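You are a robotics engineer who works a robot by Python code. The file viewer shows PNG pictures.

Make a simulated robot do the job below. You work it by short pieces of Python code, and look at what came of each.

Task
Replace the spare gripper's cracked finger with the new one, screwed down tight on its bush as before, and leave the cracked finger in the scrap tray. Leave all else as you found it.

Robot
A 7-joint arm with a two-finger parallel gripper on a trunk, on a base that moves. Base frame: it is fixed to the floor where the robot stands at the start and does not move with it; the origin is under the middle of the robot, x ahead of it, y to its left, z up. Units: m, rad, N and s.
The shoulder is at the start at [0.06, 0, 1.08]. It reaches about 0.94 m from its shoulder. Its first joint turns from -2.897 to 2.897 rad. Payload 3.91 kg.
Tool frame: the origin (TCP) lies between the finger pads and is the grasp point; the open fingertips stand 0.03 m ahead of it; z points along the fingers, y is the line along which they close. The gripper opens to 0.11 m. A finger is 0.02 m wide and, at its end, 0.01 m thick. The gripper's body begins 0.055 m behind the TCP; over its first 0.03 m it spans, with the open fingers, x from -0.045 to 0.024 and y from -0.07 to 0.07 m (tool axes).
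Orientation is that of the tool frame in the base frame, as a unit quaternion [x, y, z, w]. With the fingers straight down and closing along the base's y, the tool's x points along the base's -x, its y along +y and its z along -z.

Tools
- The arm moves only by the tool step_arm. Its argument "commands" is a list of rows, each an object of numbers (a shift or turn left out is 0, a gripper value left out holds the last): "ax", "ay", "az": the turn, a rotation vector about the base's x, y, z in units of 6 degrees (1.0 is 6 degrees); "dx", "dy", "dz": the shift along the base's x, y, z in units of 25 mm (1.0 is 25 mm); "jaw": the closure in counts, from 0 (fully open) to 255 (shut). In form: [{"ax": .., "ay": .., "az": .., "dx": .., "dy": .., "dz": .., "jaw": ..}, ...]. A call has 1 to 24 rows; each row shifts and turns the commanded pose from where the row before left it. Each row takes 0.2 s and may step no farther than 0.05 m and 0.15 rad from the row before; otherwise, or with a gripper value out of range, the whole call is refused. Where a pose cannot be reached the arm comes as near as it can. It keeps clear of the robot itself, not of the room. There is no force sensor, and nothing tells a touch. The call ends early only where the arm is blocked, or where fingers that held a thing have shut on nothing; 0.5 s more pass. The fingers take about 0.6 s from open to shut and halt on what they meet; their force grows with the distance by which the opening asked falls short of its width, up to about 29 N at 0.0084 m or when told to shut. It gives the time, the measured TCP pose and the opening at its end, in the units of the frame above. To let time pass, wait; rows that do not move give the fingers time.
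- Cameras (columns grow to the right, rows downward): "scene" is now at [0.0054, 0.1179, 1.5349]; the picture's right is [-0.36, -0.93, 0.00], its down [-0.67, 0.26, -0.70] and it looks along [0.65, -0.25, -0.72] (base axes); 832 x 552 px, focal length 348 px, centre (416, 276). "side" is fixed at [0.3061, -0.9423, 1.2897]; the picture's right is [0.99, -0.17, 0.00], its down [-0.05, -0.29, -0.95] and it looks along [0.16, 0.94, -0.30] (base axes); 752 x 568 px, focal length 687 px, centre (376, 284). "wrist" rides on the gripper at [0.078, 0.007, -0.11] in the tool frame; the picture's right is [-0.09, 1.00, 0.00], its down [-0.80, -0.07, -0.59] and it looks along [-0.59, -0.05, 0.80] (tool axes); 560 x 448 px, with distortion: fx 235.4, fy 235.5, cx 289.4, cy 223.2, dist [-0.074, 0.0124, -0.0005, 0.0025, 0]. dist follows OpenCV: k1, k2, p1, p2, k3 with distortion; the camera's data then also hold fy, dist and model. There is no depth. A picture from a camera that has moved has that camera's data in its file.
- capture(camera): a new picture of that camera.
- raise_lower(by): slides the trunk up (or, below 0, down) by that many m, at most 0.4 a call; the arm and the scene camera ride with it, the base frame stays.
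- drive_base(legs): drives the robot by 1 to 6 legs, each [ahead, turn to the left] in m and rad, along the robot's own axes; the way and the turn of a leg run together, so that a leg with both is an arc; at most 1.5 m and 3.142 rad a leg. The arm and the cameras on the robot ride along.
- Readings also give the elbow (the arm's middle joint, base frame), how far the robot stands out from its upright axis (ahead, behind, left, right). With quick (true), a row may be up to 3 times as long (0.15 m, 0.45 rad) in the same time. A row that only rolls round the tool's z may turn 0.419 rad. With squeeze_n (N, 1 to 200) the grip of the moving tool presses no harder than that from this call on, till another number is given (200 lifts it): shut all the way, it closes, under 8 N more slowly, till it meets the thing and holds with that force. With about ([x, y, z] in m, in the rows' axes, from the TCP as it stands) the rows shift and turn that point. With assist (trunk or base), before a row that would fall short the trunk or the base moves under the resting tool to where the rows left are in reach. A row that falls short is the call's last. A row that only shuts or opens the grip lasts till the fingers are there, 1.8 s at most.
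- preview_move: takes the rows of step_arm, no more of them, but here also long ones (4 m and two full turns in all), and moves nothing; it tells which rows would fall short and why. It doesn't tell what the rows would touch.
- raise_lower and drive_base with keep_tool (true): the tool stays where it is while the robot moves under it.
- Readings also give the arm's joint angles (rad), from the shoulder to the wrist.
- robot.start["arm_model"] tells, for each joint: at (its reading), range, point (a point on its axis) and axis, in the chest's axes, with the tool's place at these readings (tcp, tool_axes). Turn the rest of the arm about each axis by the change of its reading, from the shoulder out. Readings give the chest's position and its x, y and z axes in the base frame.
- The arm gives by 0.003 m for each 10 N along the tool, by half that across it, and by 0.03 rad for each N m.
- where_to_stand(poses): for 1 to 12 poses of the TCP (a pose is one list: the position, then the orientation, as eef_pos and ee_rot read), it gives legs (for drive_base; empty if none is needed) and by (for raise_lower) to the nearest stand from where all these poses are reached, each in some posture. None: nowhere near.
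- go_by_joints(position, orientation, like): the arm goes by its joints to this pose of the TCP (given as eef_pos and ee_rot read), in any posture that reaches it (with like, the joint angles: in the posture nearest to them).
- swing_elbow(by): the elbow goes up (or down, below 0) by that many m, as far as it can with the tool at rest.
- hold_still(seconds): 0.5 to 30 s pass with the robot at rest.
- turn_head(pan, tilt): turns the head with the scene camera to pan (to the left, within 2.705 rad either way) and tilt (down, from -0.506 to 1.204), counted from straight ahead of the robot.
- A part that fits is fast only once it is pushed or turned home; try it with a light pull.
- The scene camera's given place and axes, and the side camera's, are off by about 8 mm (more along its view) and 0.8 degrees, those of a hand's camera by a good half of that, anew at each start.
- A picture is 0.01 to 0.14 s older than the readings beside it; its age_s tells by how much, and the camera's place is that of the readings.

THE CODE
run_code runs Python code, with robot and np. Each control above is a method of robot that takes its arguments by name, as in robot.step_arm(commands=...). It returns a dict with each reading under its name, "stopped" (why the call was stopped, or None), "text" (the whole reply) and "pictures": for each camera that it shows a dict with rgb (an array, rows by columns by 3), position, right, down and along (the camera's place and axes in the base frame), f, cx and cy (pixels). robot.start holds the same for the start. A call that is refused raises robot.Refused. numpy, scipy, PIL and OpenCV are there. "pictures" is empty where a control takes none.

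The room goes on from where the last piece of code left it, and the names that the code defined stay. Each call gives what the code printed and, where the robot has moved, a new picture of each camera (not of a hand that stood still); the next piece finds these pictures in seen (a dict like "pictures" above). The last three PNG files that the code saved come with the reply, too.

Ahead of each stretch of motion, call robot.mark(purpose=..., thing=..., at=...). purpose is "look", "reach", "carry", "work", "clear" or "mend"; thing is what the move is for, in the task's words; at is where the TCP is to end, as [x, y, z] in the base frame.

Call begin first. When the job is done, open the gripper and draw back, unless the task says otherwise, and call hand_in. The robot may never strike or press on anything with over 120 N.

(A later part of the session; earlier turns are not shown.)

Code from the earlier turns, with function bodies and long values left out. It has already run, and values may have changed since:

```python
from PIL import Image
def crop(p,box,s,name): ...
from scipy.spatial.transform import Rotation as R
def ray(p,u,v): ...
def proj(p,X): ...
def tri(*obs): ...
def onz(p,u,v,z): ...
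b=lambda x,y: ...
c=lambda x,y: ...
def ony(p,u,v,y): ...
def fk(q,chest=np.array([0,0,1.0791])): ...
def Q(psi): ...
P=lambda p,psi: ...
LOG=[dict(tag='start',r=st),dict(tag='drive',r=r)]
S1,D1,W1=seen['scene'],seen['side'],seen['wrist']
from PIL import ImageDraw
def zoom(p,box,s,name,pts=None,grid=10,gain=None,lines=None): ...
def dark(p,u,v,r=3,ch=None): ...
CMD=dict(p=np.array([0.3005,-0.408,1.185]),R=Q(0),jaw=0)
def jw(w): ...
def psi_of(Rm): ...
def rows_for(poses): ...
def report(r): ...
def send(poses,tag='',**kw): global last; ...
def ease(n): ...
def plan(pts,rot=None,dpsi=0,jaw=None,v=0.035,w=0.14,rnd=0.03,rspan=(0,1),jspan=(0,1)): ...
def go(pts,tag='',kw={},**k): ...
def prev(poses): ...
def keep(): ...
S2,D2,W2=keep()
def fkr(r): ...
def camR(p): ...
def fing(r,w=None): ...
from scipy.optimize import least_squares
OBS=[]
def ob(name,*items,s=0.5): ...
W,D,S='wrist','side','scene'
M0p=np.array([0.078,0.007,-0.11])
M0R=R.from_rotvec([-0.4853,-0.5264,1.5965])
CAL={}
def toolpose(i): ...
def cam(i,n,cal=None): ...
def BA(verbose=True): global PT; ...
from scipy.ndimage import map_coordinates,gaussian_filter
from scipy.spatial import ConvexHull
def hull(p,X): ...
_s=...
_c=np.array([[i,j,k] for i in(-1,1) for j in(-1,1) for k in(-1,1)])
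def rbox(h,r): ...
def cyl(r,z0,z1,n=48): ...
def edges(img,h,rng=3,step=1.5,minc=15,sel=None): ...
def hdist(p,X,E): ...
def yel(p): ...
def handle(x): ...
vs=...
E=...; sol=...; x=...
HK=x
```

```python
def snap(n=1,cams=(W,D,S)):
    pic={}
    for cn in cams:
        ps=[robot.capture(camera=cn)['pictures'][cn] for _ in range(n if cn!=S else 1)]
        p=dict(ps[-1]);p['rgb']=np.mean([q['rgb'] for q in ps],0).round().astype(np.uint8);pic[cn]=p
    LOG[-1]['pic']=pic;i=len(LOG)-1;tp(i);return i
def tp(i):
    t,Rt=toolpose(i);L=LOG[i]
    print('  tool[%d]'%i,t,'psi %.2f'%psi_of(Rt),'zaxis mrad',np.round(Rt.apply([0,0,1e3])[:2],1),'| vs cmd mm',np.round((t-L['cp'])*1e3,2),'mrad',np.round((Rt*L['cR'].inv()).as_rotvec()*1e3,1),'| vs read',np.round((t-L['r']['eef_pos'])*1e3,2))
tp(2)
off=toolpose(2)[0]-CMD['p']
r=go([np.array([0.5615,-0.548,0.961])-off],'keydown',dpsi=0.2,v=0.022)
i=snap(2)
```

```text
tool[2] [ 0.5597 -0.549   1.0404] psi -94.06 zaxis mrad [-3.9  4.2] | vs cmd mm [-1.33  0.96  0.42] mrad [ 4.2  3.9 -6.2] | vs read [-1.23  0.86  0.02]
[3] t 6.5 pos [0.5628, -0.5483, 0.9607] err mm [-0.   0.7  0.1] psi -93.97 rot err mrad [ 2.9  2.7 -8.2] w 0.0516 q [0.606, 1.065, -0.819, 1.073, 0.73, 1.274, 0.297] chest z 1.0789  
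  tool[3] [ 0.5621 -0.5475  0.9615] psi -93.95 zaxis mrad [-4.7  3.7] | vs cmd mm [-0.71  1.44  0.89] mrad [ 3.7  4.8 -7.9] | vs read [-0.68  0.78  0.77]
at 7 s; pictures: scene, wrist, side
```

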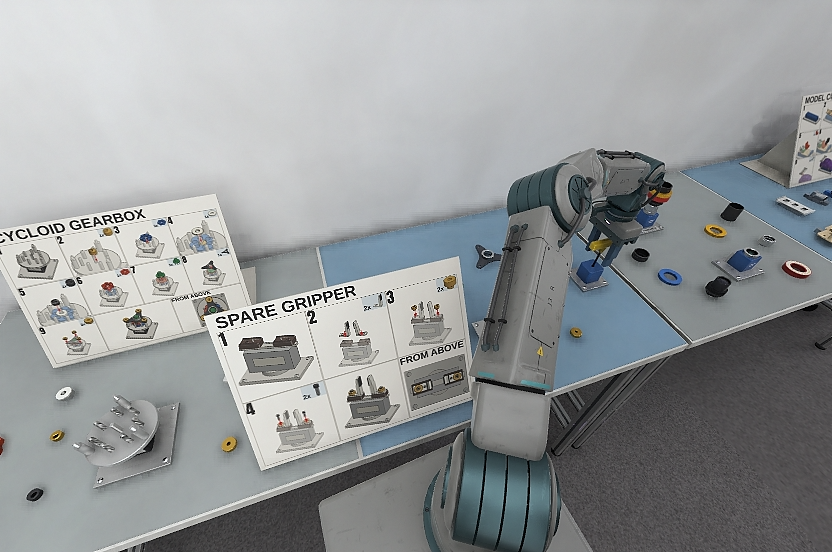

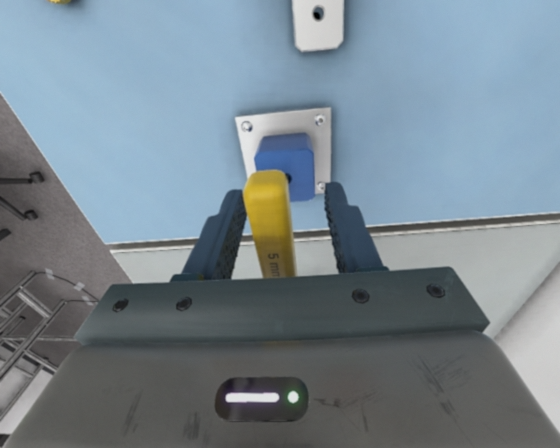

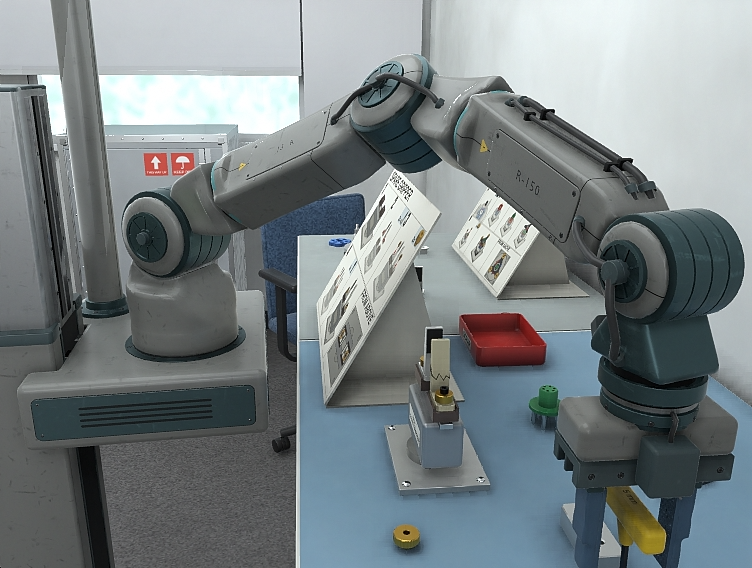

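```python
def montage(items,name,h=10,s=12,cols=5,gain=None):
    ims=[]
    for lab,p,uv in items:
        u,v=int(round(uv[0])),int(round(uv[1]));im=zoom(p,(u-h,v-h,u+h,v+h),s,None,pts=[uv],grid=5,gain=gain)
        ImageDraw.Draw(im).text((40,2*h*s-14),'%s %.1f %.1f'%(lab,*uv),fill=(255,0,0));ims.append(im)
    w=2*h*s;M=Image.new('RGB',(w*min(cols,len(ims)),w*(-(-len(ims)//cols))))
    for k,im in enumerate(ims):M.paste(im,(k%cols*w,k//cols*w))
    M.save(name)
def show(i,cn,names,name,**k):
    p=cam(i,cn);montage([(n,p,proj(p,PT[n])[0]) for n in names],name,**k)
show(3,W,['hA','hB','small','big'],'a.png')
p=cam(3,W);x=HK.copy()
vs2=vs+[(p,lambda p,n:p[1]<272)]
for it in range(3):
    E=[edges(yel(p),hull(p,handle(x)),sel=s) for p,s in vs2]
    sol=least_squares(lambda x:np.concatenate([hdist(p,handle(x),e) for (p,s),e in zip(vs2,E)]+[x[7:9]/.01]),x,loss='soft_l1',f_scale=.5,x_scale=1e-3);x=sol.x
print(x,np.degrees(x[3]),np.std(sol.fun));t,Rt=toolpose(3);print(Rt.inv().apply(x[:3]-t))
zoom(p,(225,100,345,280),6,'b.png',lines=[hull(p,handle(HK))],pts=proj(p,[[.562,-.548,.9],t+Rt.apply([0,0,.061])]))
```

```text
[ 0.5591 -0.5473  0.9801  1.5055  0.0394  0.0083  0.0098 -0.0009 -0.0023
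  0.0048] 86.25723048880695 0.3199447382947613
[ 0.0001 -0.0032 -0.0187]
at 7 s; pictures: a.png, b.png
```

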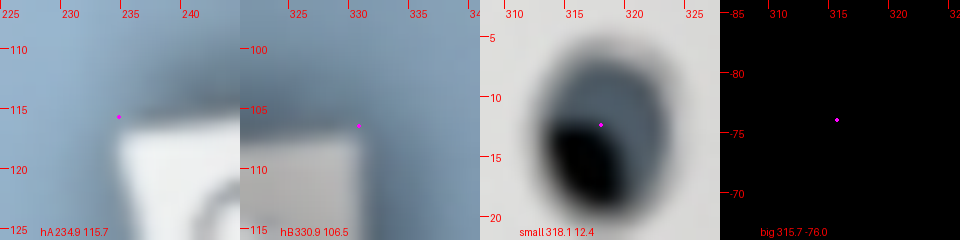

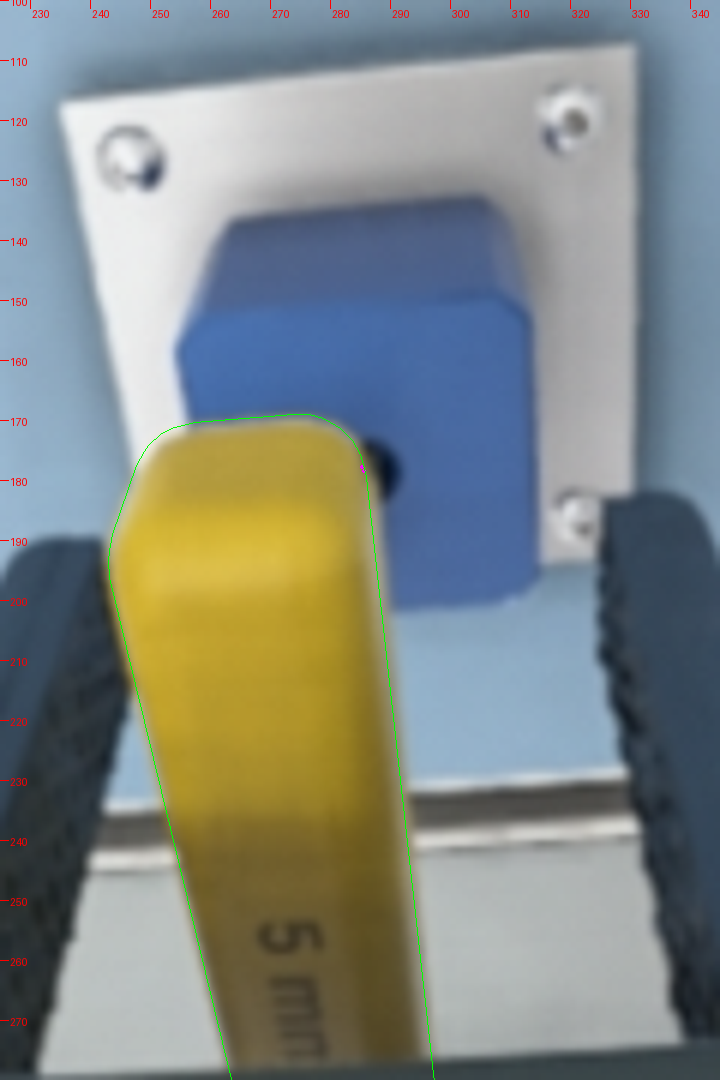

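```python
ob('hA',(3,W,234.5,116.9));ob('hB',(3,W,331.2,107.2));ob('small',(3,W,318.4,13.2))
def grip(j,tag='grip',**kw): return send([(CMD['p'],CMD['R'],j)],tag,**kw)
r=grip(255);iK=snap(1)
KEYP=CMD['p'].copy();KEYR=CMD['R']
assert 0.011<r['width']<0.019
robot.mark(purpose="carry",thing="hex key",at=[0.487,-0.299,1.075])
pl=plan([KEYP+[0,0,.055]],v=0.02)
sv=dict(CMD);CMD['p']=pl[-1][0]
pl2=plan([KEYP+[0,0,.10],(0.497,-0.335,1.095)],dpsi=-45,rnd=0.04,rspan=(.1,1));CMD.update(sv)
prev(pl+pl2)
r=send(pl+pl2,'keycarry');i=snap(3)
```

```text
[4] t 7.3 pos [0.5629, -0.5485, 0.9607] err mm [0.1 0.5 0.1] psi -93.73 rot err mrad [ 1.5  4.2 -4. ] w 0.0164 q [0.606, 1.065, -0.817, 1.072, 0.728, 1.274, 0.293] chest z 1.0789  
  tool[4] [ 0.5619 -0.5468  0.9604] psi -93.65 zaxis mrad [-4.6  3.9] | vs cmd mm [-0.89  2.19 -0.22] mrad [ 3.9  4.6 -2.7] | vs read [-0.97  1.73 -0.34]
14 every row is in reach
[5] t 10.6 pos [0.498, -0.3348, 1.0942] err mm [ 1.   0.2 -0.8] psi -138.78 rot err mrad [ 1.4 -3.7 -4.9] w 0.016 q [-0.138, 0.572, -1.323, 1.841, 0.602, 1.213, 1.044] chest z 1.0791  
  tool[5] [ 0.4965 -0.3344  1.0942] psi -138.85 zaxis mrad [3.3 7.5] | vs cmd mm [-0.48  0.57 -0.85] mrad [ 7.5 -3.3 -6.1] | vs read [-1.48  0.37 -0.05]
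at 11 s; pictures: scene, wrist, side
```

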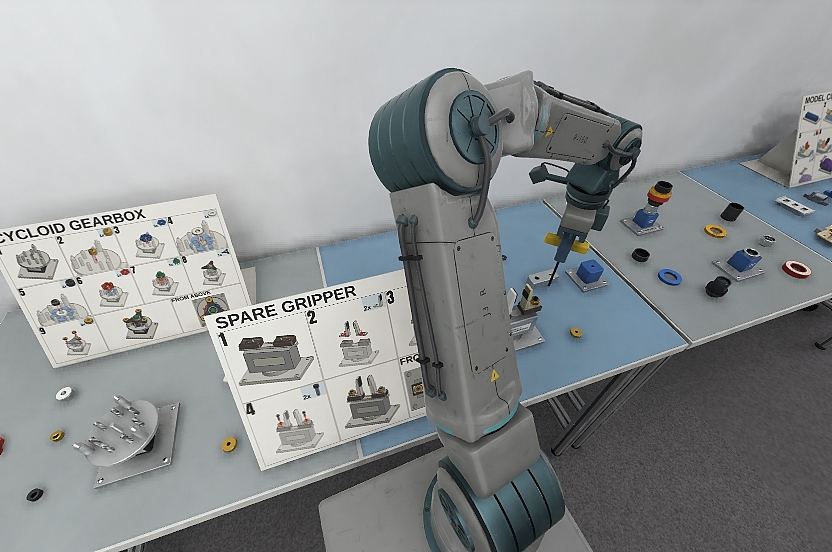

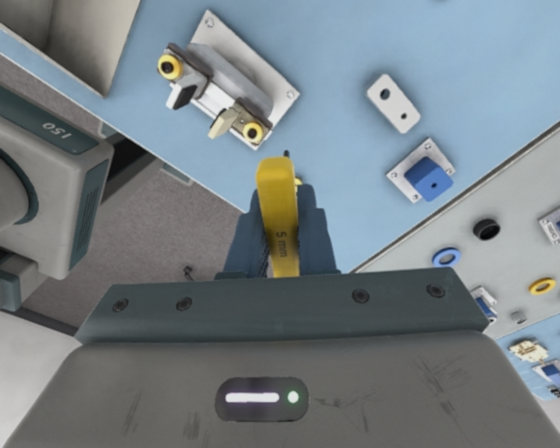

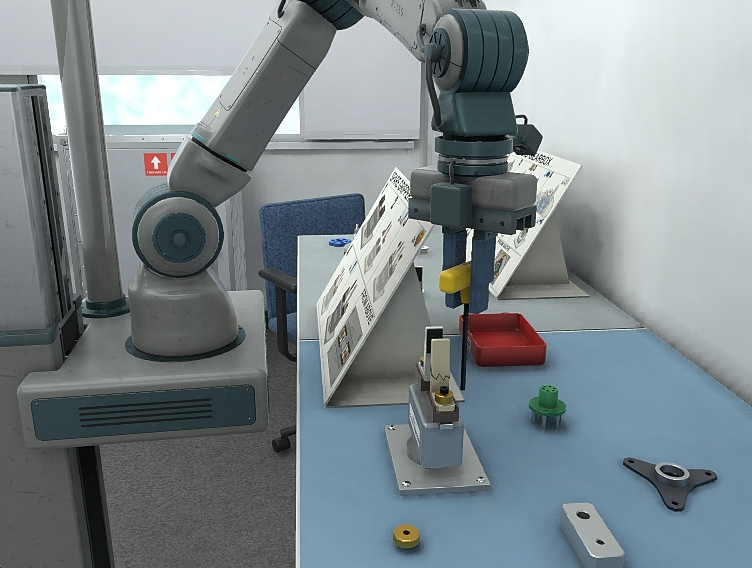

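```python
zoom(cam(5,W),(195,85,310,175),10,'a.png');zoom(cam(5,D),(415,330,490,425),10,'b.png')
it=[]
for cn,names in((W,['hA','hB','hC','small','big','pFR','pNR','screw0']),(S,['nut','small','screw0','pNR','hA','hC'])):
    p=cam(5,cn);it+=[(n,p,proj(p,PT[n])[0]) for n in names]
it.append(('tip',cam(5,S),(549,285)))
montage(it,'c.png')
for i in range(6):
    r=LOG[i]['r'];p,M,_=fk(r['joint angles'],np.zeros(3));t,Rt=toolpose(i);f=fkr(r)
    print(i,(f[0]-r['eef_pos'])*1e3,(t-r['eef_pos'])*1e3,(f[1]*Rt.inv()).as_rotvec()*1e3,(R.from_quat(r['ee_rot'])*Rt.inv()).as_rotvec()*1e3,r['chest position'],r['elbow'])
```

```text
0 [ 0.2872  0.2499 -0.5697] [-1.9383  0.7272 -0.3214] [ 2.786  -3.1604  1.6534] [ 0.0929 -1.0364  0.5459] [0.0005, -0.0002, 1.0791] [0.1126, -0.0653, 1.4492]
1 [ 0.0004  0.2239 -0.5603] [-1.9473  0.758  -0.2753] [ 2.8206 -0.9824  1.415 ] [0.0308 0.8463 0.8055] [0.1349, -0.0003, 1.0789] [0.2438, -0.0634, 1.4526]
2 [ 0.729   0.1132 -0.559 ] [-1.2283  0.8572  0.0228] [-1.8111 -1.6731 -0.2003] [ 0.15    0.1988 -1.3678] [0.1348, -0.0005, 1.0789] [0.4477, -0.2185, 1.2639]
3 [ 0.2313 -0.1479 -1.0604] [-0.6841  0.7792  0.7721] [-3.0283 -2.4301 -0.939 ] [-0.806  -2.0055 -0.3097] [0.1347, -0.0003, 1.0789] [0.4643, -0.2212, 1.2444]
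4 [ 0.7102  0.2656 -1.2177] [-0.9652  1.7299 -0.3416] [-2.8389 -1.8151  0.0001] [-2.3173 -0.4282 -1.2724] [0.1347, -0.0004, 1.0789] [0.4643, -0.2212, 1.2444]
5 [ 0.4667 -0.7324  0.2847] [-1.4769  0.3703 -0.0495] [-3.7183 -2.26   -0.0655] [-6.0924 -0.467   1.1879] [0.1349, -0.0005, 1.0791] [0.4107, -0.0094, 1.393]
at 11 s; pictures: a.png, b.png, c.png
```

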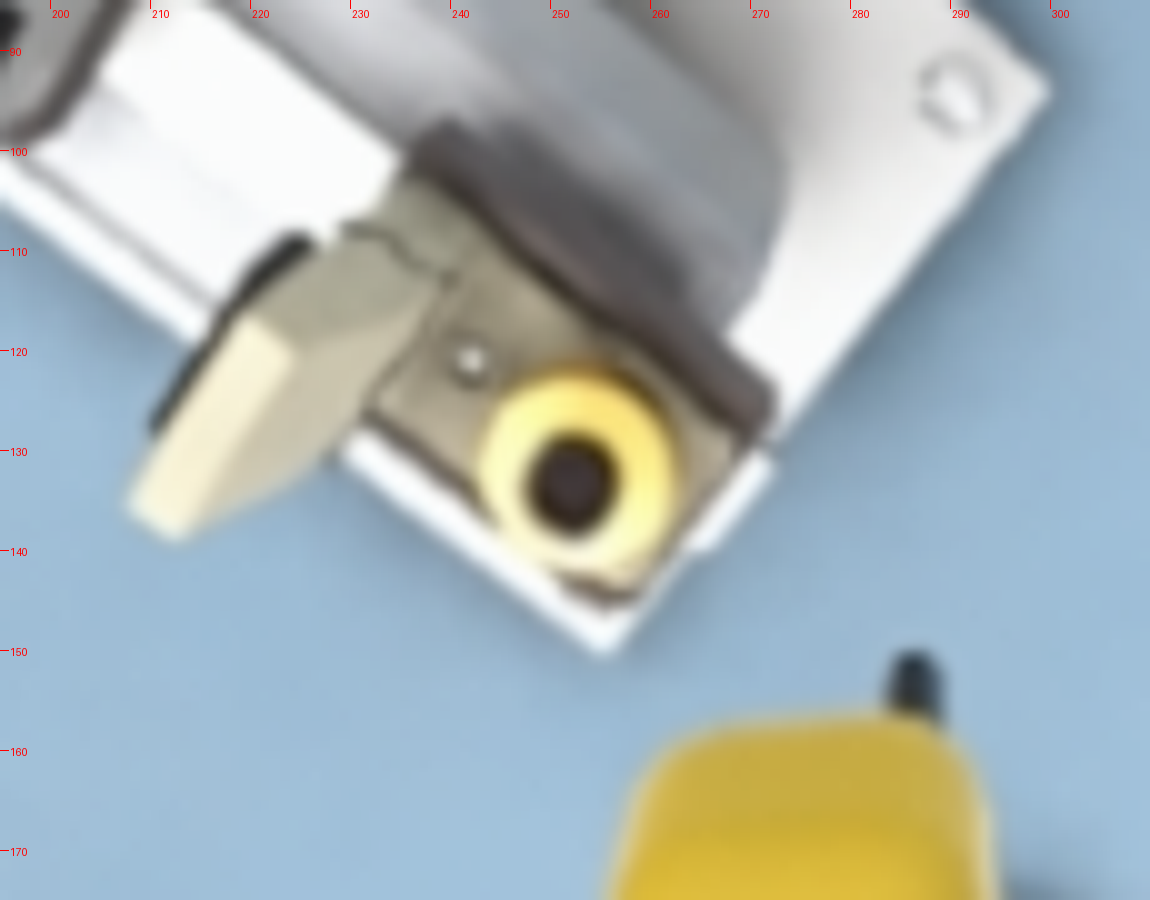

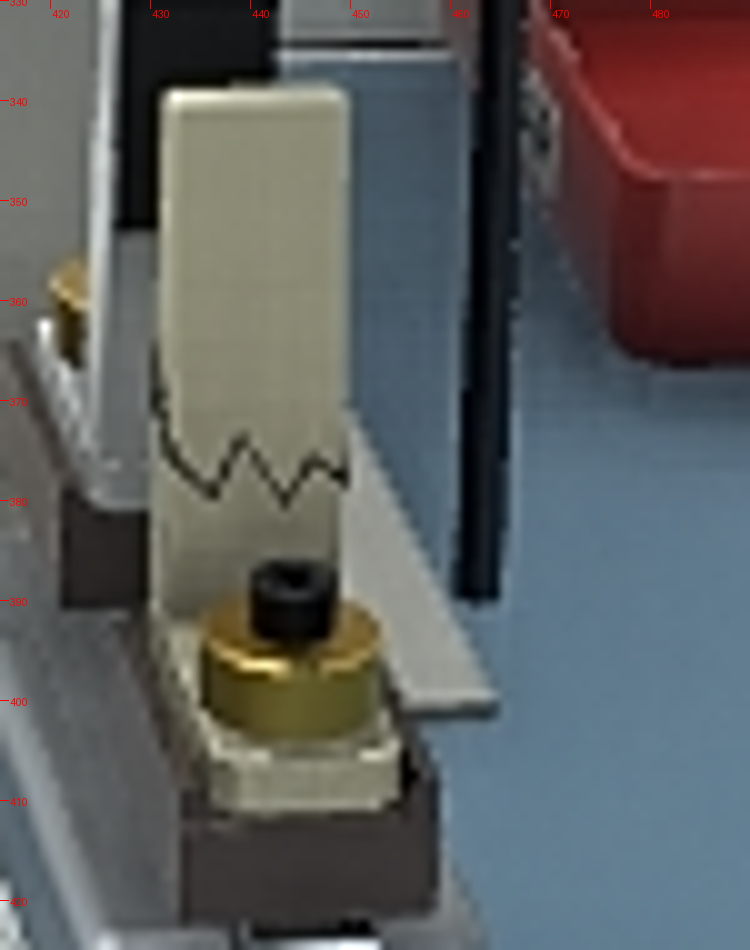

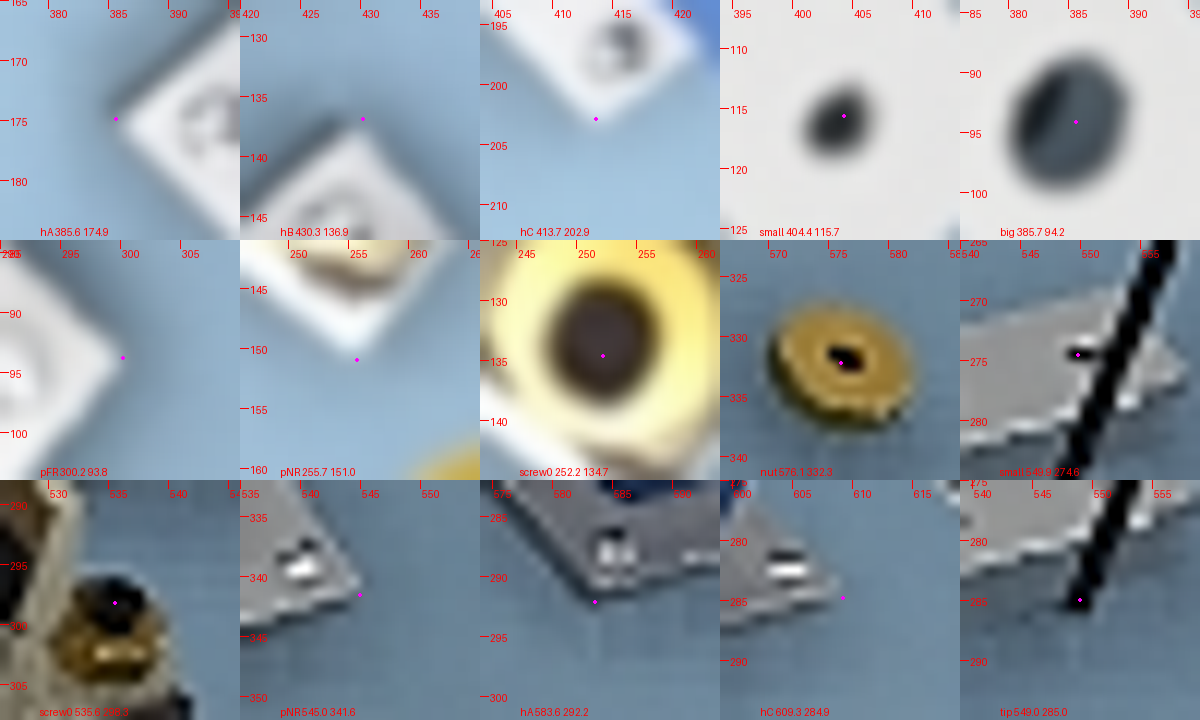

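```python
BIAS=np.array([-.0013,.0008,0])
def toolpose0(i):
    w=LOG[i]['pic']['wrist'];Rt=R.from_matrix(camR(w))*M0R.inv();t=w['position']-Rt.apply(M0p)
    return .5*t+.5*(np.array(LOG[i]['r']['eef_pos'])+BIAS),Rt
DV={}
def toolpose(i,dv=None):
    t,Rt=toolpose0(i);d=(DV if dv is None else dv).get(i)
    return (t,Rt) if d is None else (t+d[:3],R.from_rotvec(d[3:])*Rt)
def cam(i,n,cal=None,T=None):
    cal=CAL if cal is None else cal
    p=dict(LOG[i]['pic'][n]);d=cal[n]
    if n==W:
        t,Rt=toolpose(i) if T is None else T;p['position']=t+Rt.apply(M0p);M=(Rt*M0R).as_matrix()
    else: M=R.from_matrix(camR(p)).as_matrix()
    p['position']=p['position']+M@d[:3];M=M@R.from_rotvec(d[3:]).as_matrix()
    p['right'],p['down'],p['along']=M.T;return p
def BA(verbose=True,only=None):
    global PT
    names=sorted({o[0] for o in OBS if o[0][:2] not in('f+','f-')})
    views=sorted({o[1:3] for o in OBS});ids=sorted({i for i,_ in views});T0={i:toolpose0(i) for i in ids}
    def totool(o,p):
        t,Rt=T0[o[1]];p=dict(p);p['position']=Rt.inv().apply(p['position']-t)
        for k in('right','down','along'):p[k]=Rt.inv().apply(p[k])
        return p
    X0=[tri(*[(totool(o,cam(o[1],o[2])) if n[0]=='T' else cam(o[1],o[2]),o[3],o[4]) for o in OBS if o[0]==n])[0] for n in names]
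    k0=21+6*len(ids);OBS.sort(key=lambda o:o[1:3]);G={v:[o for o in OBS if o[1:3]==v] for v in views}
    def unpack(x): return {W:x[0:6],D:x[6:12],S:x[12:18]},x[18:21],dict(zip(ids,x[21:k0].reshape(-1,6))),dict(zip(names,x[k0:].reshape(-1,3)))
    def res(x):
        cal,fp,dv,pt=unpack(x);TP={i:(T0[i][0]+dv[i][:3],R.from_rotvec(dv[i][3:])*T0[i][1]) for i in ids};out=[]
        for v in views:
            i=v[0];C=cam(*v,cal,TP[i]);t=TP[i][0];M=TP[i][1].as_matrix();X=[]
            for o in G[v]:
                n=o[0]
                if n[:2] in('f+','f-'):
                    sx,sy=[1 if k=='+' else -1 for k in n[1:]]
                    X.append(t+M@[sx*(.01+fp[0]),sy*(LOG[i]['r']['width']/2+fp[1]),.03+fp[2]])
                else: X.append(t+M@pt[n] if n[0]=='T' else pt[n])
            A=np.array([o[3:] for o in G[v]]);out.append(((proj(C,X)-A[:,:2])/A[:,2:]).ravel())
        out+=[cal[W]/[.003,.003,.006,.005,.005,.005],cal[D]/[.005,.005,.01,.009,.009,.009],cal[S]/[.005,.005,.01,.009,.009,.009],fp/.0005]+[dv[i]/[.0003,.0003,.0003,.0007,.0007,.0007] for i in ids]
        return np.concatenate(out)
    sol=least_squares(res,np.r_[CAL[W],CAL[D],CAL[S],np.zeros(k0-18),np.ravel(X0)],x_scale=1e-3,loss='soft_l1',f_scale=2,max_nfev=12)
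    cal,fp,dv,PT=unpack(sol.x);CAL.update(cal);DV.clear();DV.update(dv)
    sd=np.sqrt(np.diag(np.linalg.inv(sol.jac.T@sol.jac)));cs,_,_,ps=unpack(sd)
    if verbose:
        for k in cal: print(k,cal[k]*1e3,'+-',np.round(cs[k]*1e3,1))
        print('fp',fp*1e3,'rms',np.sqrt(np.mean(sol.fun[:2*len(OBS)]**2)))
        for n in names:
            if only is None or n in only: print(n,PT[n],np.round(ps[n]*1e3,1))
        for k,o in enumerate(OBS):
            e=sol.fun[2*k:2*k+2]
            if np.abs(e).max()>1.8: print('  big',o[:3],np.round(e*o[5],2))
OBS[:]=[o for o in OBS if o[0]!='screw0']
ob('head',(5,W,252.3,133.4),(1,D,444.3,390.0),(1,W,358.5,229.7),(5,S,535.3,298.3),s=.3)
ob('Ttip',(5,W,286.3,152.3),(5,D,462.6,389.0),(5,S,548.8,285.3),s=.3)
ob('hA',(5,W,385.3,175.1));ob('hB',(5,W,429.7,137.2));ob('hC',(5,W,413.7,203.6));ob('pFR',(5,W,300.2,94));ob('pNR',(5,W,255.6,150.9),(5,S,545.3,341.3))
ob('small',(5,W,403.9,116.2),s=.3);ob('big',(5,W,385.1,94.3),s=.3);ob('nut',(5,S,576.4,332),s=.3)
BA()
for psi in(-200,-215):
    prev(plan([(0.487,-0.299,1.078)],dpsi=psi-psi_of(CMD['R'])))
print(last['text'])
```

```text
wrist [ 3.007  -5.059   4.6845 -2.5104 -1.629  -3.0117] +- [0.3 0.5 0.8 1.7 1.2 1.7]
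side [-3.069  -0.1425  4.311  -4.9997  0.7896 -2.7162] +- [1.9 2.4 1.5 3.7 2.8 2.9]
scene [-1.045   7.2284 -4.6086 -2.8586  5.1726  6.6515] +- [3.  3.2 3.2 3.4 3.2 4. ]
fp [-0.4115  0.7917 -0.1249] rms 0.3609099707646519
Ttip [-0.0002 -0.      0.1168] [0.4 0.3 1. ]
big [ 0.6005 -0.4096  0.8703] [0.4 0.5 1.2]
five [ 0.5594 -0.5401  0.9904] [0.4 0.4 0.7]
hA [ 0.5242 -0.5055  0.8547] [0.4 0.5 1.5]
hB [ 0.6047 -0.5107  0.8553] [0.5 0.6 1.9]
hC [ 0.5193 -0.5853  0.8553] [0.6 0.8 1.6]
head [ 0.4877 -0.2983  0.9599] [0.4 0.4 1. ]
nut [ 0.4271 -0.3972  0.8626] [0.6 0.5 1.1]
pFR [ 0.5354 -0.3254  0.8566] [0.5 0.6 1.4]
pNL [ 0.4449 -0.1804  0.8559] [0.9 1.1 1.7]
pNR [ 0.4359 -0.3189  0.856 ] [0.6 0.6 1.2]
small [ 0.5982 -0.4494  0.8704] [0.3 0.4 1.1]
10 every row is in reach
12 every row is in reach
time: 10.6
eef_pos: [0.498, -0.3348, 1.0942]
ee_rot: [0.936, 0.352, 0.002, 0.0]
width: 0.016
joint angles: [-0.138, 0.572, -1.323, 1.841, 0.602, 1.213, 1.044]
elbow: [0.4107, -0.0094, 1.393]
joints allow a turn about the tool's z of: [2.443, -4.538]
trunk travel left (down, up): [-0.525, 0.085]
robot x, y, heading: [0.1342, 0.0019, 0.001]
stands out: [0.453, 0.25, 0.258, 0.393]
chest position: [0.1349, -0.0005, 1.0791]
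chest axes: [[1.0, -0.0023, -0.0002], [0.0023, 1.0, 0.0003], [0.0002, -0.0003, 1.0]]
head pan, tilt: [-0.374, 0.799]
at 11 s; pictures: scene, wrist, side
```

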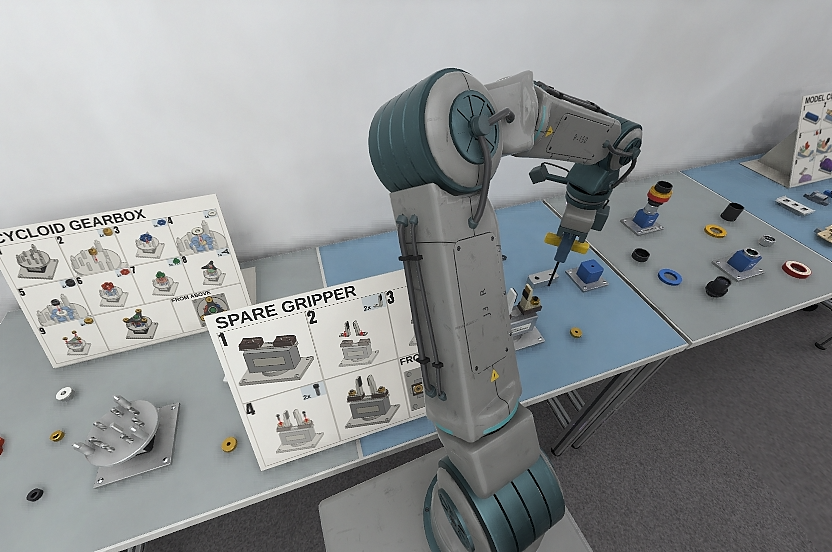

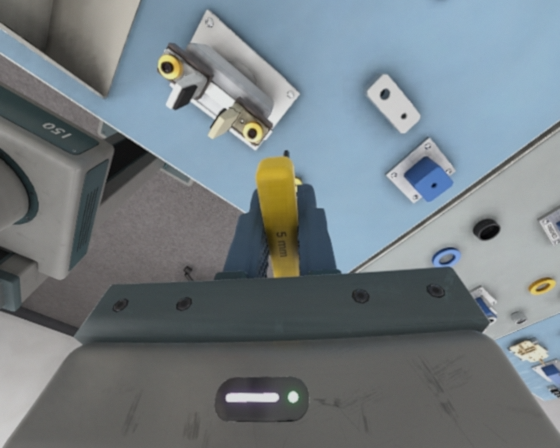

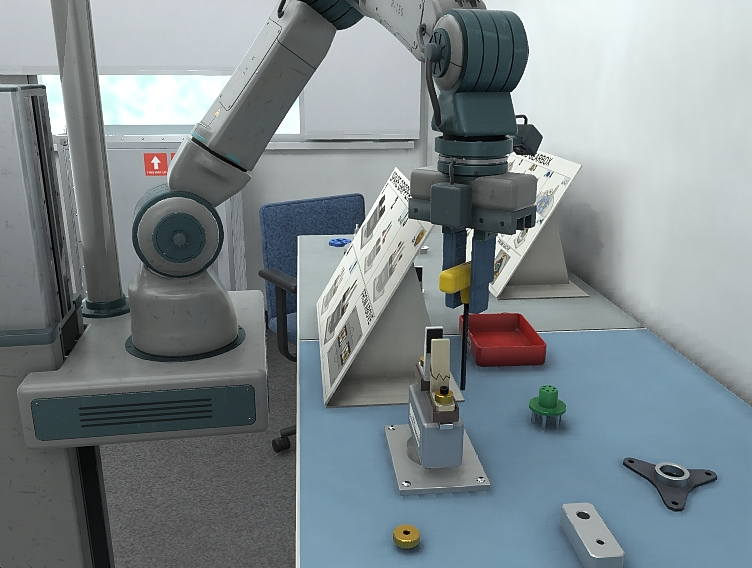

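```python
SC=PT['head'].copy();TIP=PT['Ttip'].copy()
PSI=[psi_of(CMD['R'])]
r=go([np.r_[SC[:2]-BIAS[:2],1.084]],'hover',dpsi=-220-PSI[0],w=0.148);PSI[0]=-220
i=snap(3)
def keyview(i,name='a.png',ov=True):
    t,Rt=toolpose(i);tip=t+Rt.apply(TIP);print('  tip',tip,'tip-screw mm',(tip-SC)*1e3)
    ims=[]
    for cn,h,s in((W,18,16),(D,18,16),(S,12,24)):
        p=cam(i,cn);u,v=proj(p,SC+[0,0,.003])[0].round().astype(int)
        ims.append(zoom(p,(u-h,v-h,u+h,v+h),s,None,grid=5,gain=.7,pts=proj(p,[tip,SC]) if ov else None))
    M=Image.new('RGB',(576*3,576))
    for k,im in enumerate(ims):M.paste(im,(576*k,0))
    M.save(name)
keyview(i);print(r['text'])
```

```text
[6] t 13.3 pos [0.4885, -0.2989, 1.0843] err mm [-0.5  0.2  0.3] psi 139.61 rot err mrad [-1.9  0.7 -6.8] w 0.016 q [-0.316, 0.843, -1.656, 1.967, 0.864, 1.372, 2.236] chest z 1.0786  
  tool[6] [ 0.4877 -0.2984  1.0839] psi 139.50 zaxis mrad [ 3.7 -0.3] | vs cmd mm [-1.3   0.77 -0.06] mrad [-0.2 -3.7 -8.8] | vs read [-0.78  0.53 -0.36]
  tip [ 0.488  -0.2982  0.9672] tip-screw mm [0.2837 0.1007 7.3074]
time: 13.3
eef_pos: [0.4885, -0.2989, 1.0843]
ee_rot: [0.938, -0.345, 0.0, 0.001]
width: 0.016
joint angles: [-0.316, 0.843, -1.656, 1.967, 0.864, 1.372, 2.236]
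elbow: [0.4729, 0.0492, 1.3322]
joints allow a turn about the tool's z of: [1.047, -5.934]
trunk travel left (down, up): [-0.525, 0.085]
robot x, y, heading: [0.1342, 0.0019, 0.001]
stands out: [0.435, 0.25, 0.258, 0.378]
chest position: [0.1348, -0.0002, 1.0786]
chest axes: [[1.0, -0.0023, -0.0001], [0.0023, 1.0, 0.0], [0.0001, 0.0, 1.0]]
head pan, tilt: [-0.374, 0.799]
at 13 s; pictures: scene, wrist, side, a.png
```

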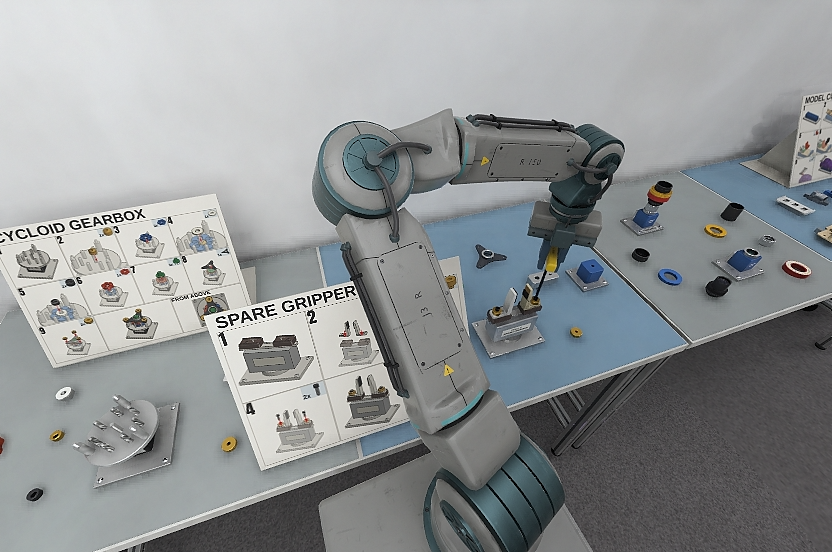

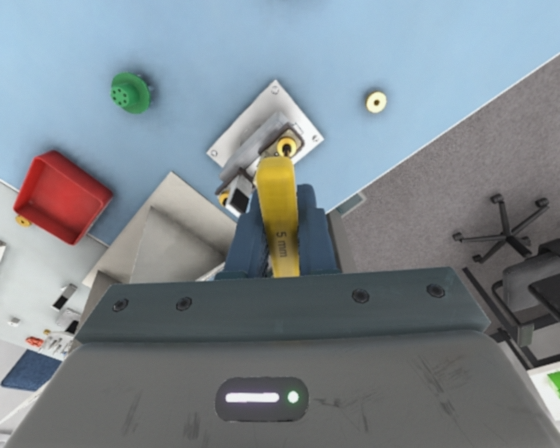

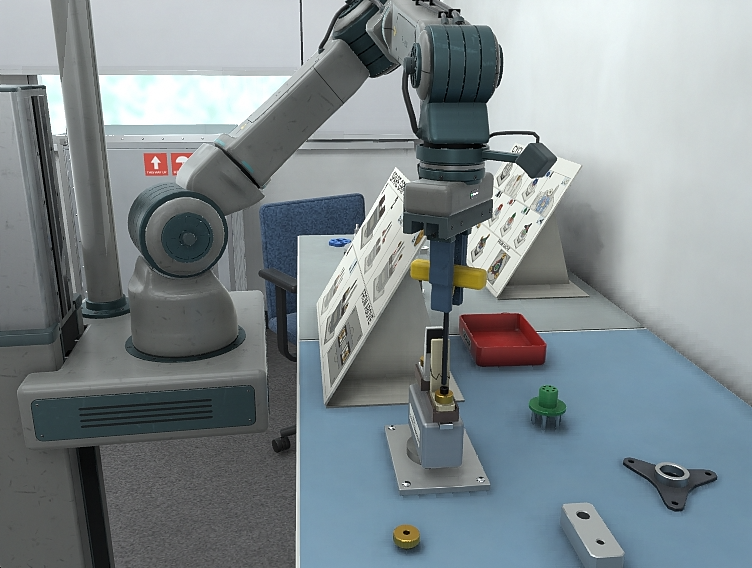

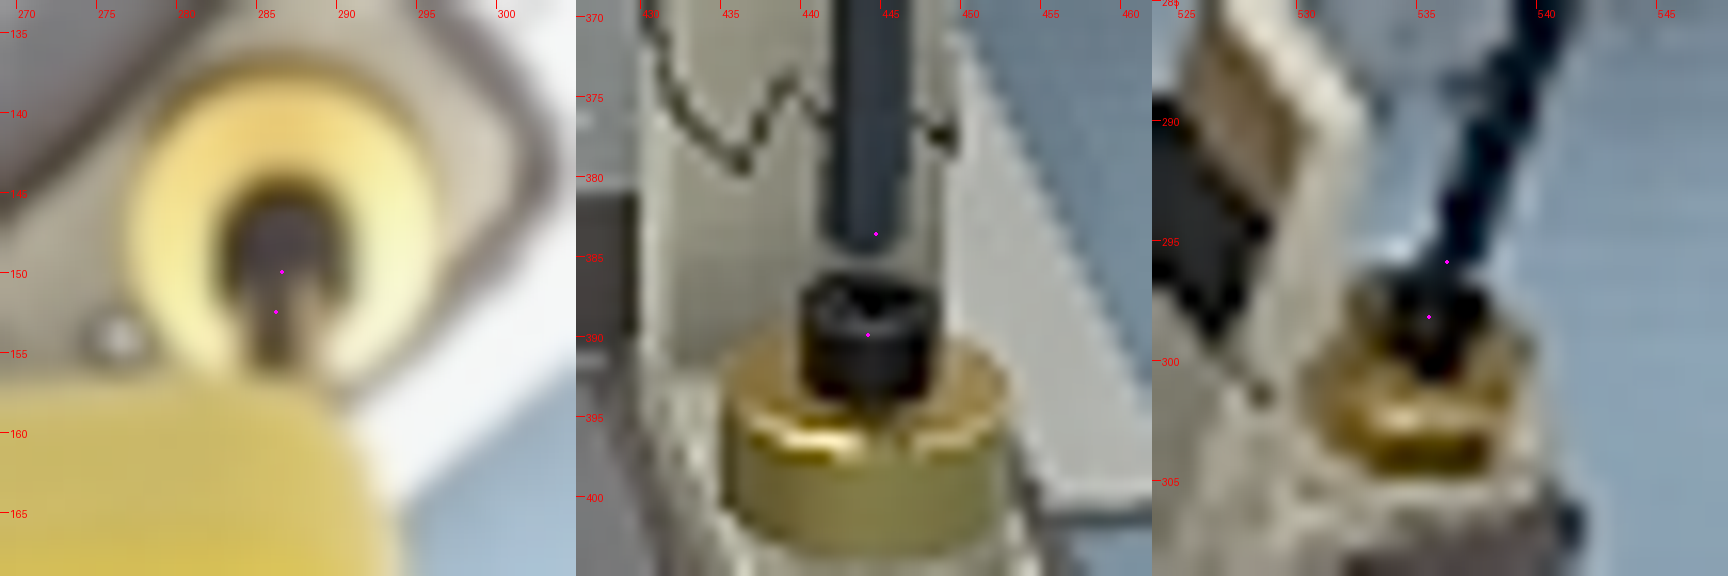

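```python
show(6,W,['nut','pFR','pNR','head'],'a.png')
zoom(cam(6,W),(0,140,180,360),5,'b.png')
def bar(p,v0,v1,u,h=5):
    g=p['rgb'].astype(float).mean(2);out=[]
    for v in range(v0,v1):
        xs=np.arange(int(u-h),int(u+h)+1);G=g[v,xs];lo=G.min();j=G.argmin();e=[]
        for sg in(-1,1):
            side=G[j::sg];th=(lo+side.max())/2;k=np.argmax(side>th);e.append(xs[j]+.5+sg*(k-1+(th-side[k-1])/(side[k]-side[k-1])))
        out.append((v+.5,np.mean(e),e[1]-e[0]))
    return np.array(out)
print(bar(cam(6,D),379,394,444,6));print(bar(cam(5,D),384,394,444,6));print(bar(cam(5,D),380,390,462.6,4))
print(dark(cam(6,W),376.5,102,3.5))
```

```text
[[379.5    444.2427   6.0609]
 [380.5    444.1742   5.8965]
 [381.5    444.1735   5.9122]
 [382.5    444.121    5.9713]
 [383.5    444.2451   6.0476]
 [384.5    444.5714   5.1429]
 [385.5    445.7218   6.4208]
 [386.5    444.8028   7.5651]
 [387.5    444.4765   8.6869]
 [388.5    444.5348   8.7156]
 [389.5    447.2108   3.4058]
 [390.5    444.4536   8.719 ]
 [391.5    444.3493   8.55  ]
 [392.5    444.3155   8.4903]
 [393.5    444.2476   7.6875]]
[[384.5    448.4716   1.0568]
 [385.5    448.3929   1.2143]
 [386.5    444.9529   7.3732]
 [387.5    444.5385   8.5693]
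 [388.5    445.3562   7.0718]
 [389.5    444.4523   8.9192]
 [390.5    444.4604   8.7328]
 [391.5    444.349    8.541 ]
 [392.5    444.3023   8.4654]
 [393.5    444.2469   7.6876]]
[[380.5    463.3518   4.7035]
 [381.5    463.3011   4.7767]
 [382.5    463.3187   4.7969]
 [383.5    462.9389   4.625 ]
 [384.5    462.9448   4.5803]
 [385.5    462.8929   4.3949]
 [386.5    462.6533   4.758 ]
 [387.5    462.5511   4.7821]
 [388.5    462.4839   4.9159]
 [389.5    462.4923   4.9278]]
(np.float64(376.59), np.float64(102.64))
at 13 s; pictures: a.png, b.png
```

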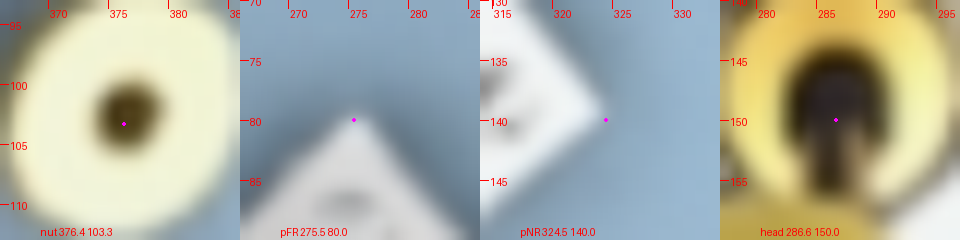

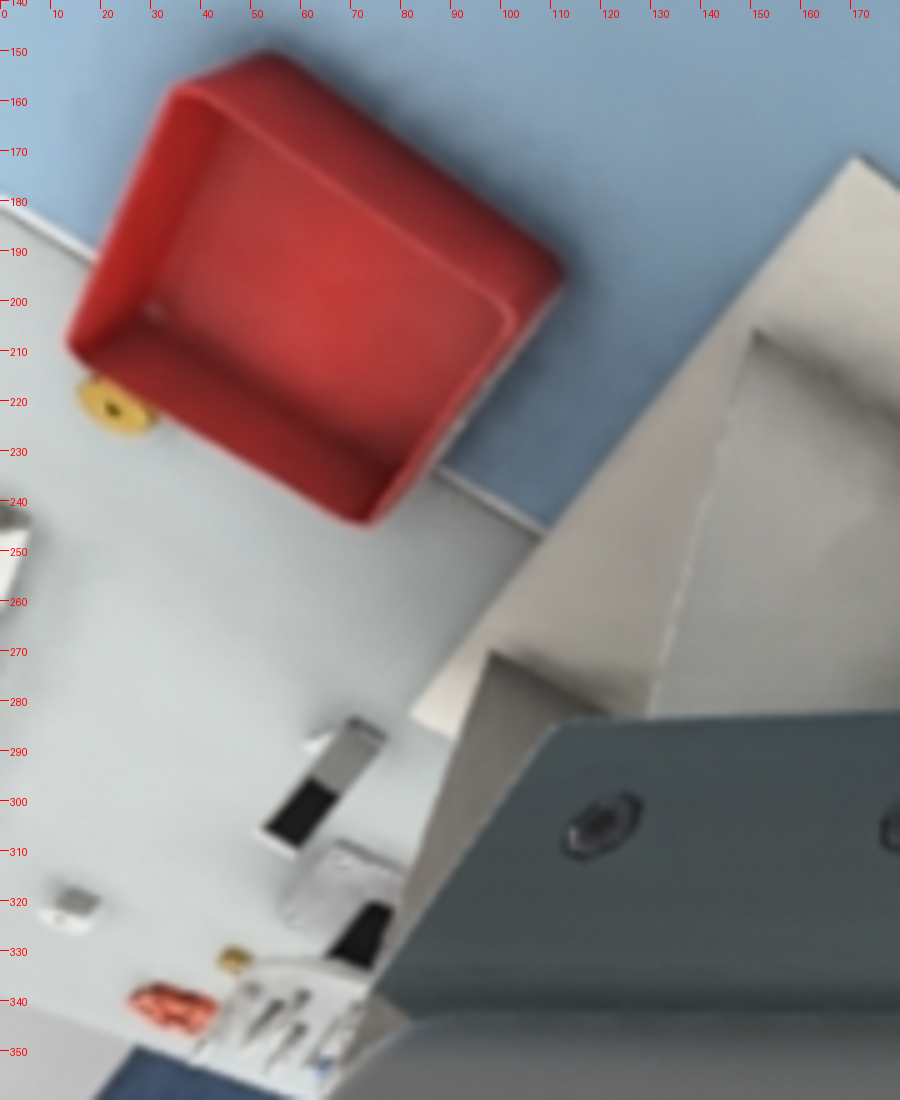

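```python
ob('head',(6,W,286.65,149.2),(1,D,444.45,390.0),s=.3);ob('Ttip',(6,D,444.1,383.7),(6,W,286.3,152.3),s=.3);ob('nut',(6,W,376.6,102.64),s=.3);ob('pFR',(6,W,275.6,78.9));ob('pNR',(6,W,324.7,139.0))
BA(only=['Ttip','head']);SC=PT['head'].copy();TIP=PT['Ttip'].copy()
def tipof(i): t,Rt=toolpose(i);return t+Rt.apply(TIP)
e=tipof(6)-SC;print(e*1e3)
robot.mark(purpose="work",thing="screw of the cracked finger",at=[0.488,-0.298,1.077])
p1=CMD['p']-[e[0],e[1],0.003]
r=send([(p1,CMD['R'],None),(p1-[0,0,.002],CMD['R'],None),(p1-[0,0,.0036],CMD['R'],None)],'insert');i=snap(3);keyview(i)
```

```text
wrist [ 3.0561 -5.1674  5.0086 -3.1684 -1.9275 -2.3373] +- [0.3 0.4 0.7 1.5 1.1 1.4]
side [-3.3247 -0.2153  4.9418 -5.3821  1.5875 -2.6879] +- [1.8 2.1 1.4 3.2 2.5 2.3]
scene [-1.0687  7.1497 -3.8748 -2.6325  5.6541  6.8222] +- [2.9 3.1 3.1 3.2 3.1 3.8]
fp [-0.4428  0.7277 -0.1277] rms 0.35658155451373613
Ttip [-0.0003  0.      0.1169] [0.3 0.2 0.9]
head [ 0.488  -0.2987  0.9599] [0.3 0.3 0.9]
[-0.27    0.6241  7.0931]
[7] t 14.2 pos [0.4894, -0.2994, 1.0802] err mm [0.1 0.4 2.8] psi 139.65 rot err mrad [ 1.9 -0.7 -6.1] w 0.016 q [-0.307, 0.846, -1.642, 1.969, 0.869, 1.365, 2.229] chest z 1.0787  
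  tool[7] [ 0.4886 -0.2989  1.0798] psi 139.73 zaxis mrad [4.3 0.9] | vs cmd mm [-0.7   0.9   2.41] mrad [ 0.9 -4.3 -4.7] | vs read [-0.81  0.53 -0.39]
  tip [ 0.4888 -0.2986  0.9629] tip-screw mm [0.8255 0.0876 2.9966]
at 14 s; pictures: scene, wrist, side, a.png
```

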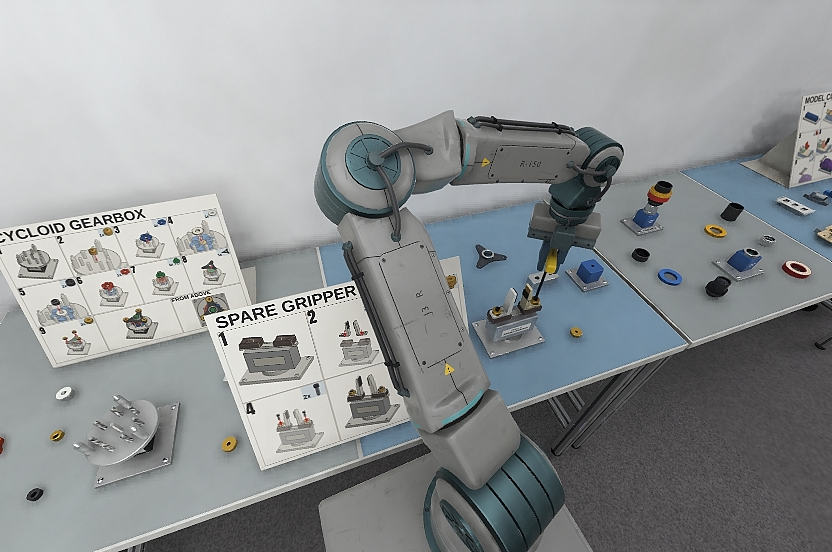

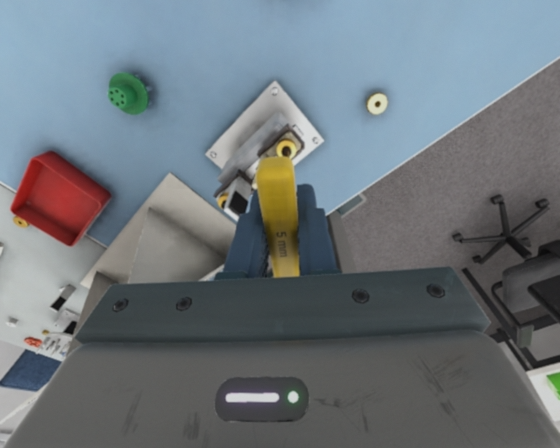

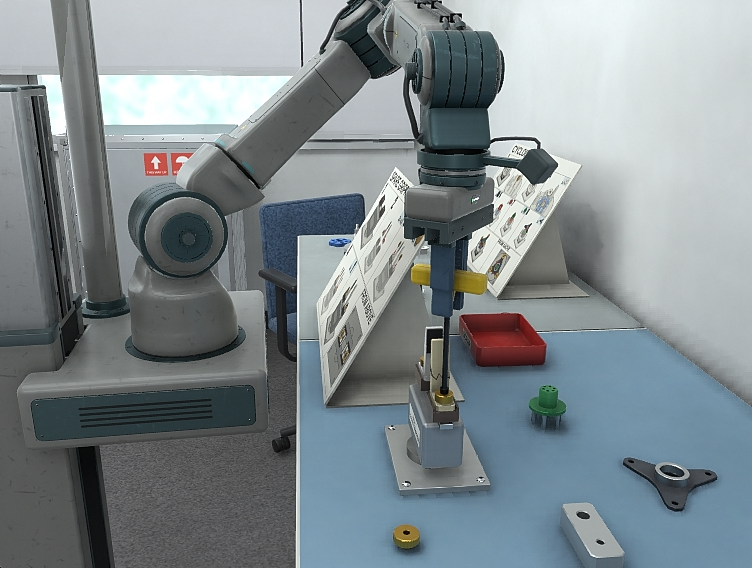

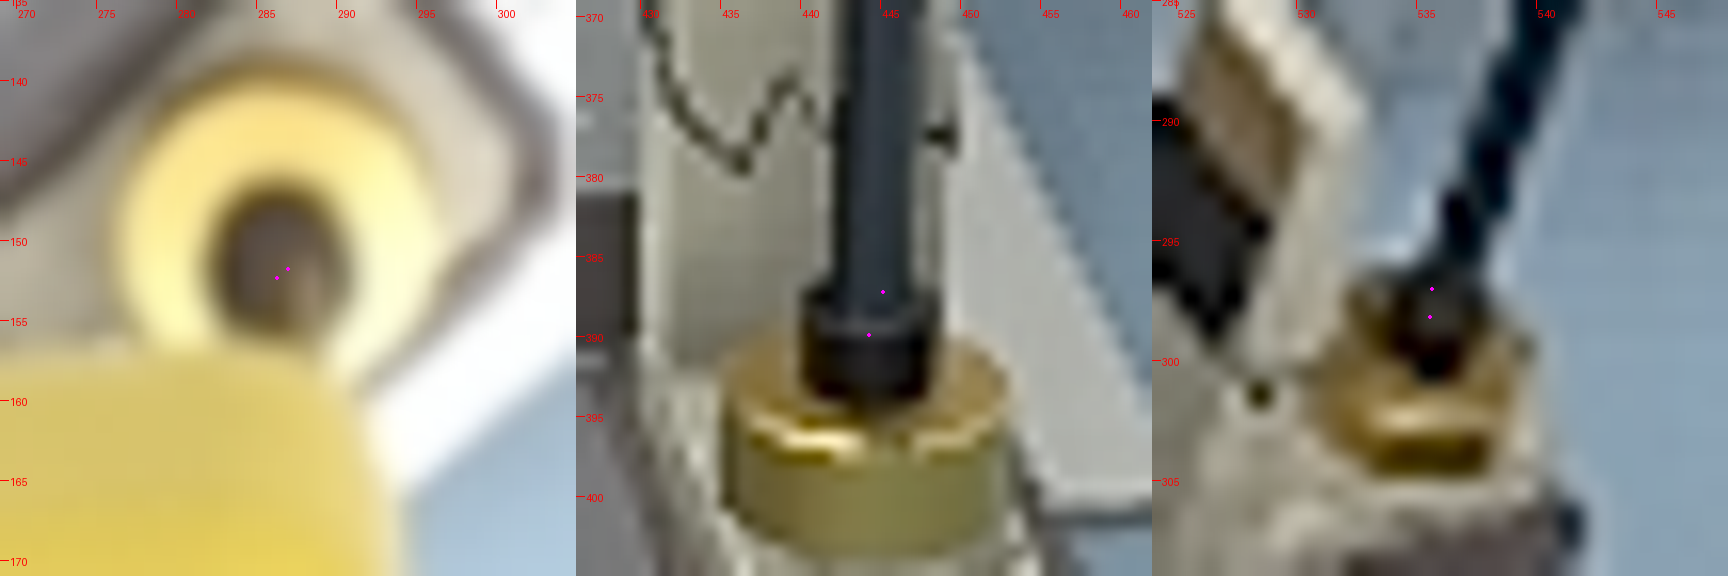

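```python
def turn(deg,n=None,dz=0,dxy=(0,0),tag='turn',step=20,**kw):
    if n is None:
        n=1
        while np.diff(np.r_[0,ease(n)]).max()*abs(deg)>step:n+=1
    d=np.array([dxy[0],dxy[1],dz])
    ps=[(CMD['p']+d*f,R.from_euler('z',deg*f,degrees=True)*CMD['R'],None) for f in ease(n)]
    PSI[0]+=deg
    return send(ps,tag,**kw)
for k in range(7):
    r=turn(10,n=2)
    if r['eef_pos'][2]-CMD['p'][2]<0.0012 or r['width']>0.0172: break
print(PSI);i=snap(3);keyview(i)
```

```text
[8] t 15.0 pos [0.489, -0.2989, 1.0782] err mm [-0.3  0.9  0.8] psi 149.73 rot err mrad [ 4.4  0.9 -4.7] w 0.016 q [-0.307, 0.822, -1.62, 1.97, 0.852, 1.34, 2.072] chest z 1.0791  
[-210]
  tool[8] [ 0.4877 -0.2984  1.0783] psi 149.80 zaxis mrad [1.1 2.4] | vs cmd mm [-1.59  1.39  0.87] mrad [ 2.4 -1.1 -3.4] | vs read [-1.29  0.52  0.07]
  tip [ 0.4875 -0.298   0.9613] tip-screw mm [-0.4708  0.7107  1.4626]
at 15 s; pictures: scene, wrist, side, a.png
```

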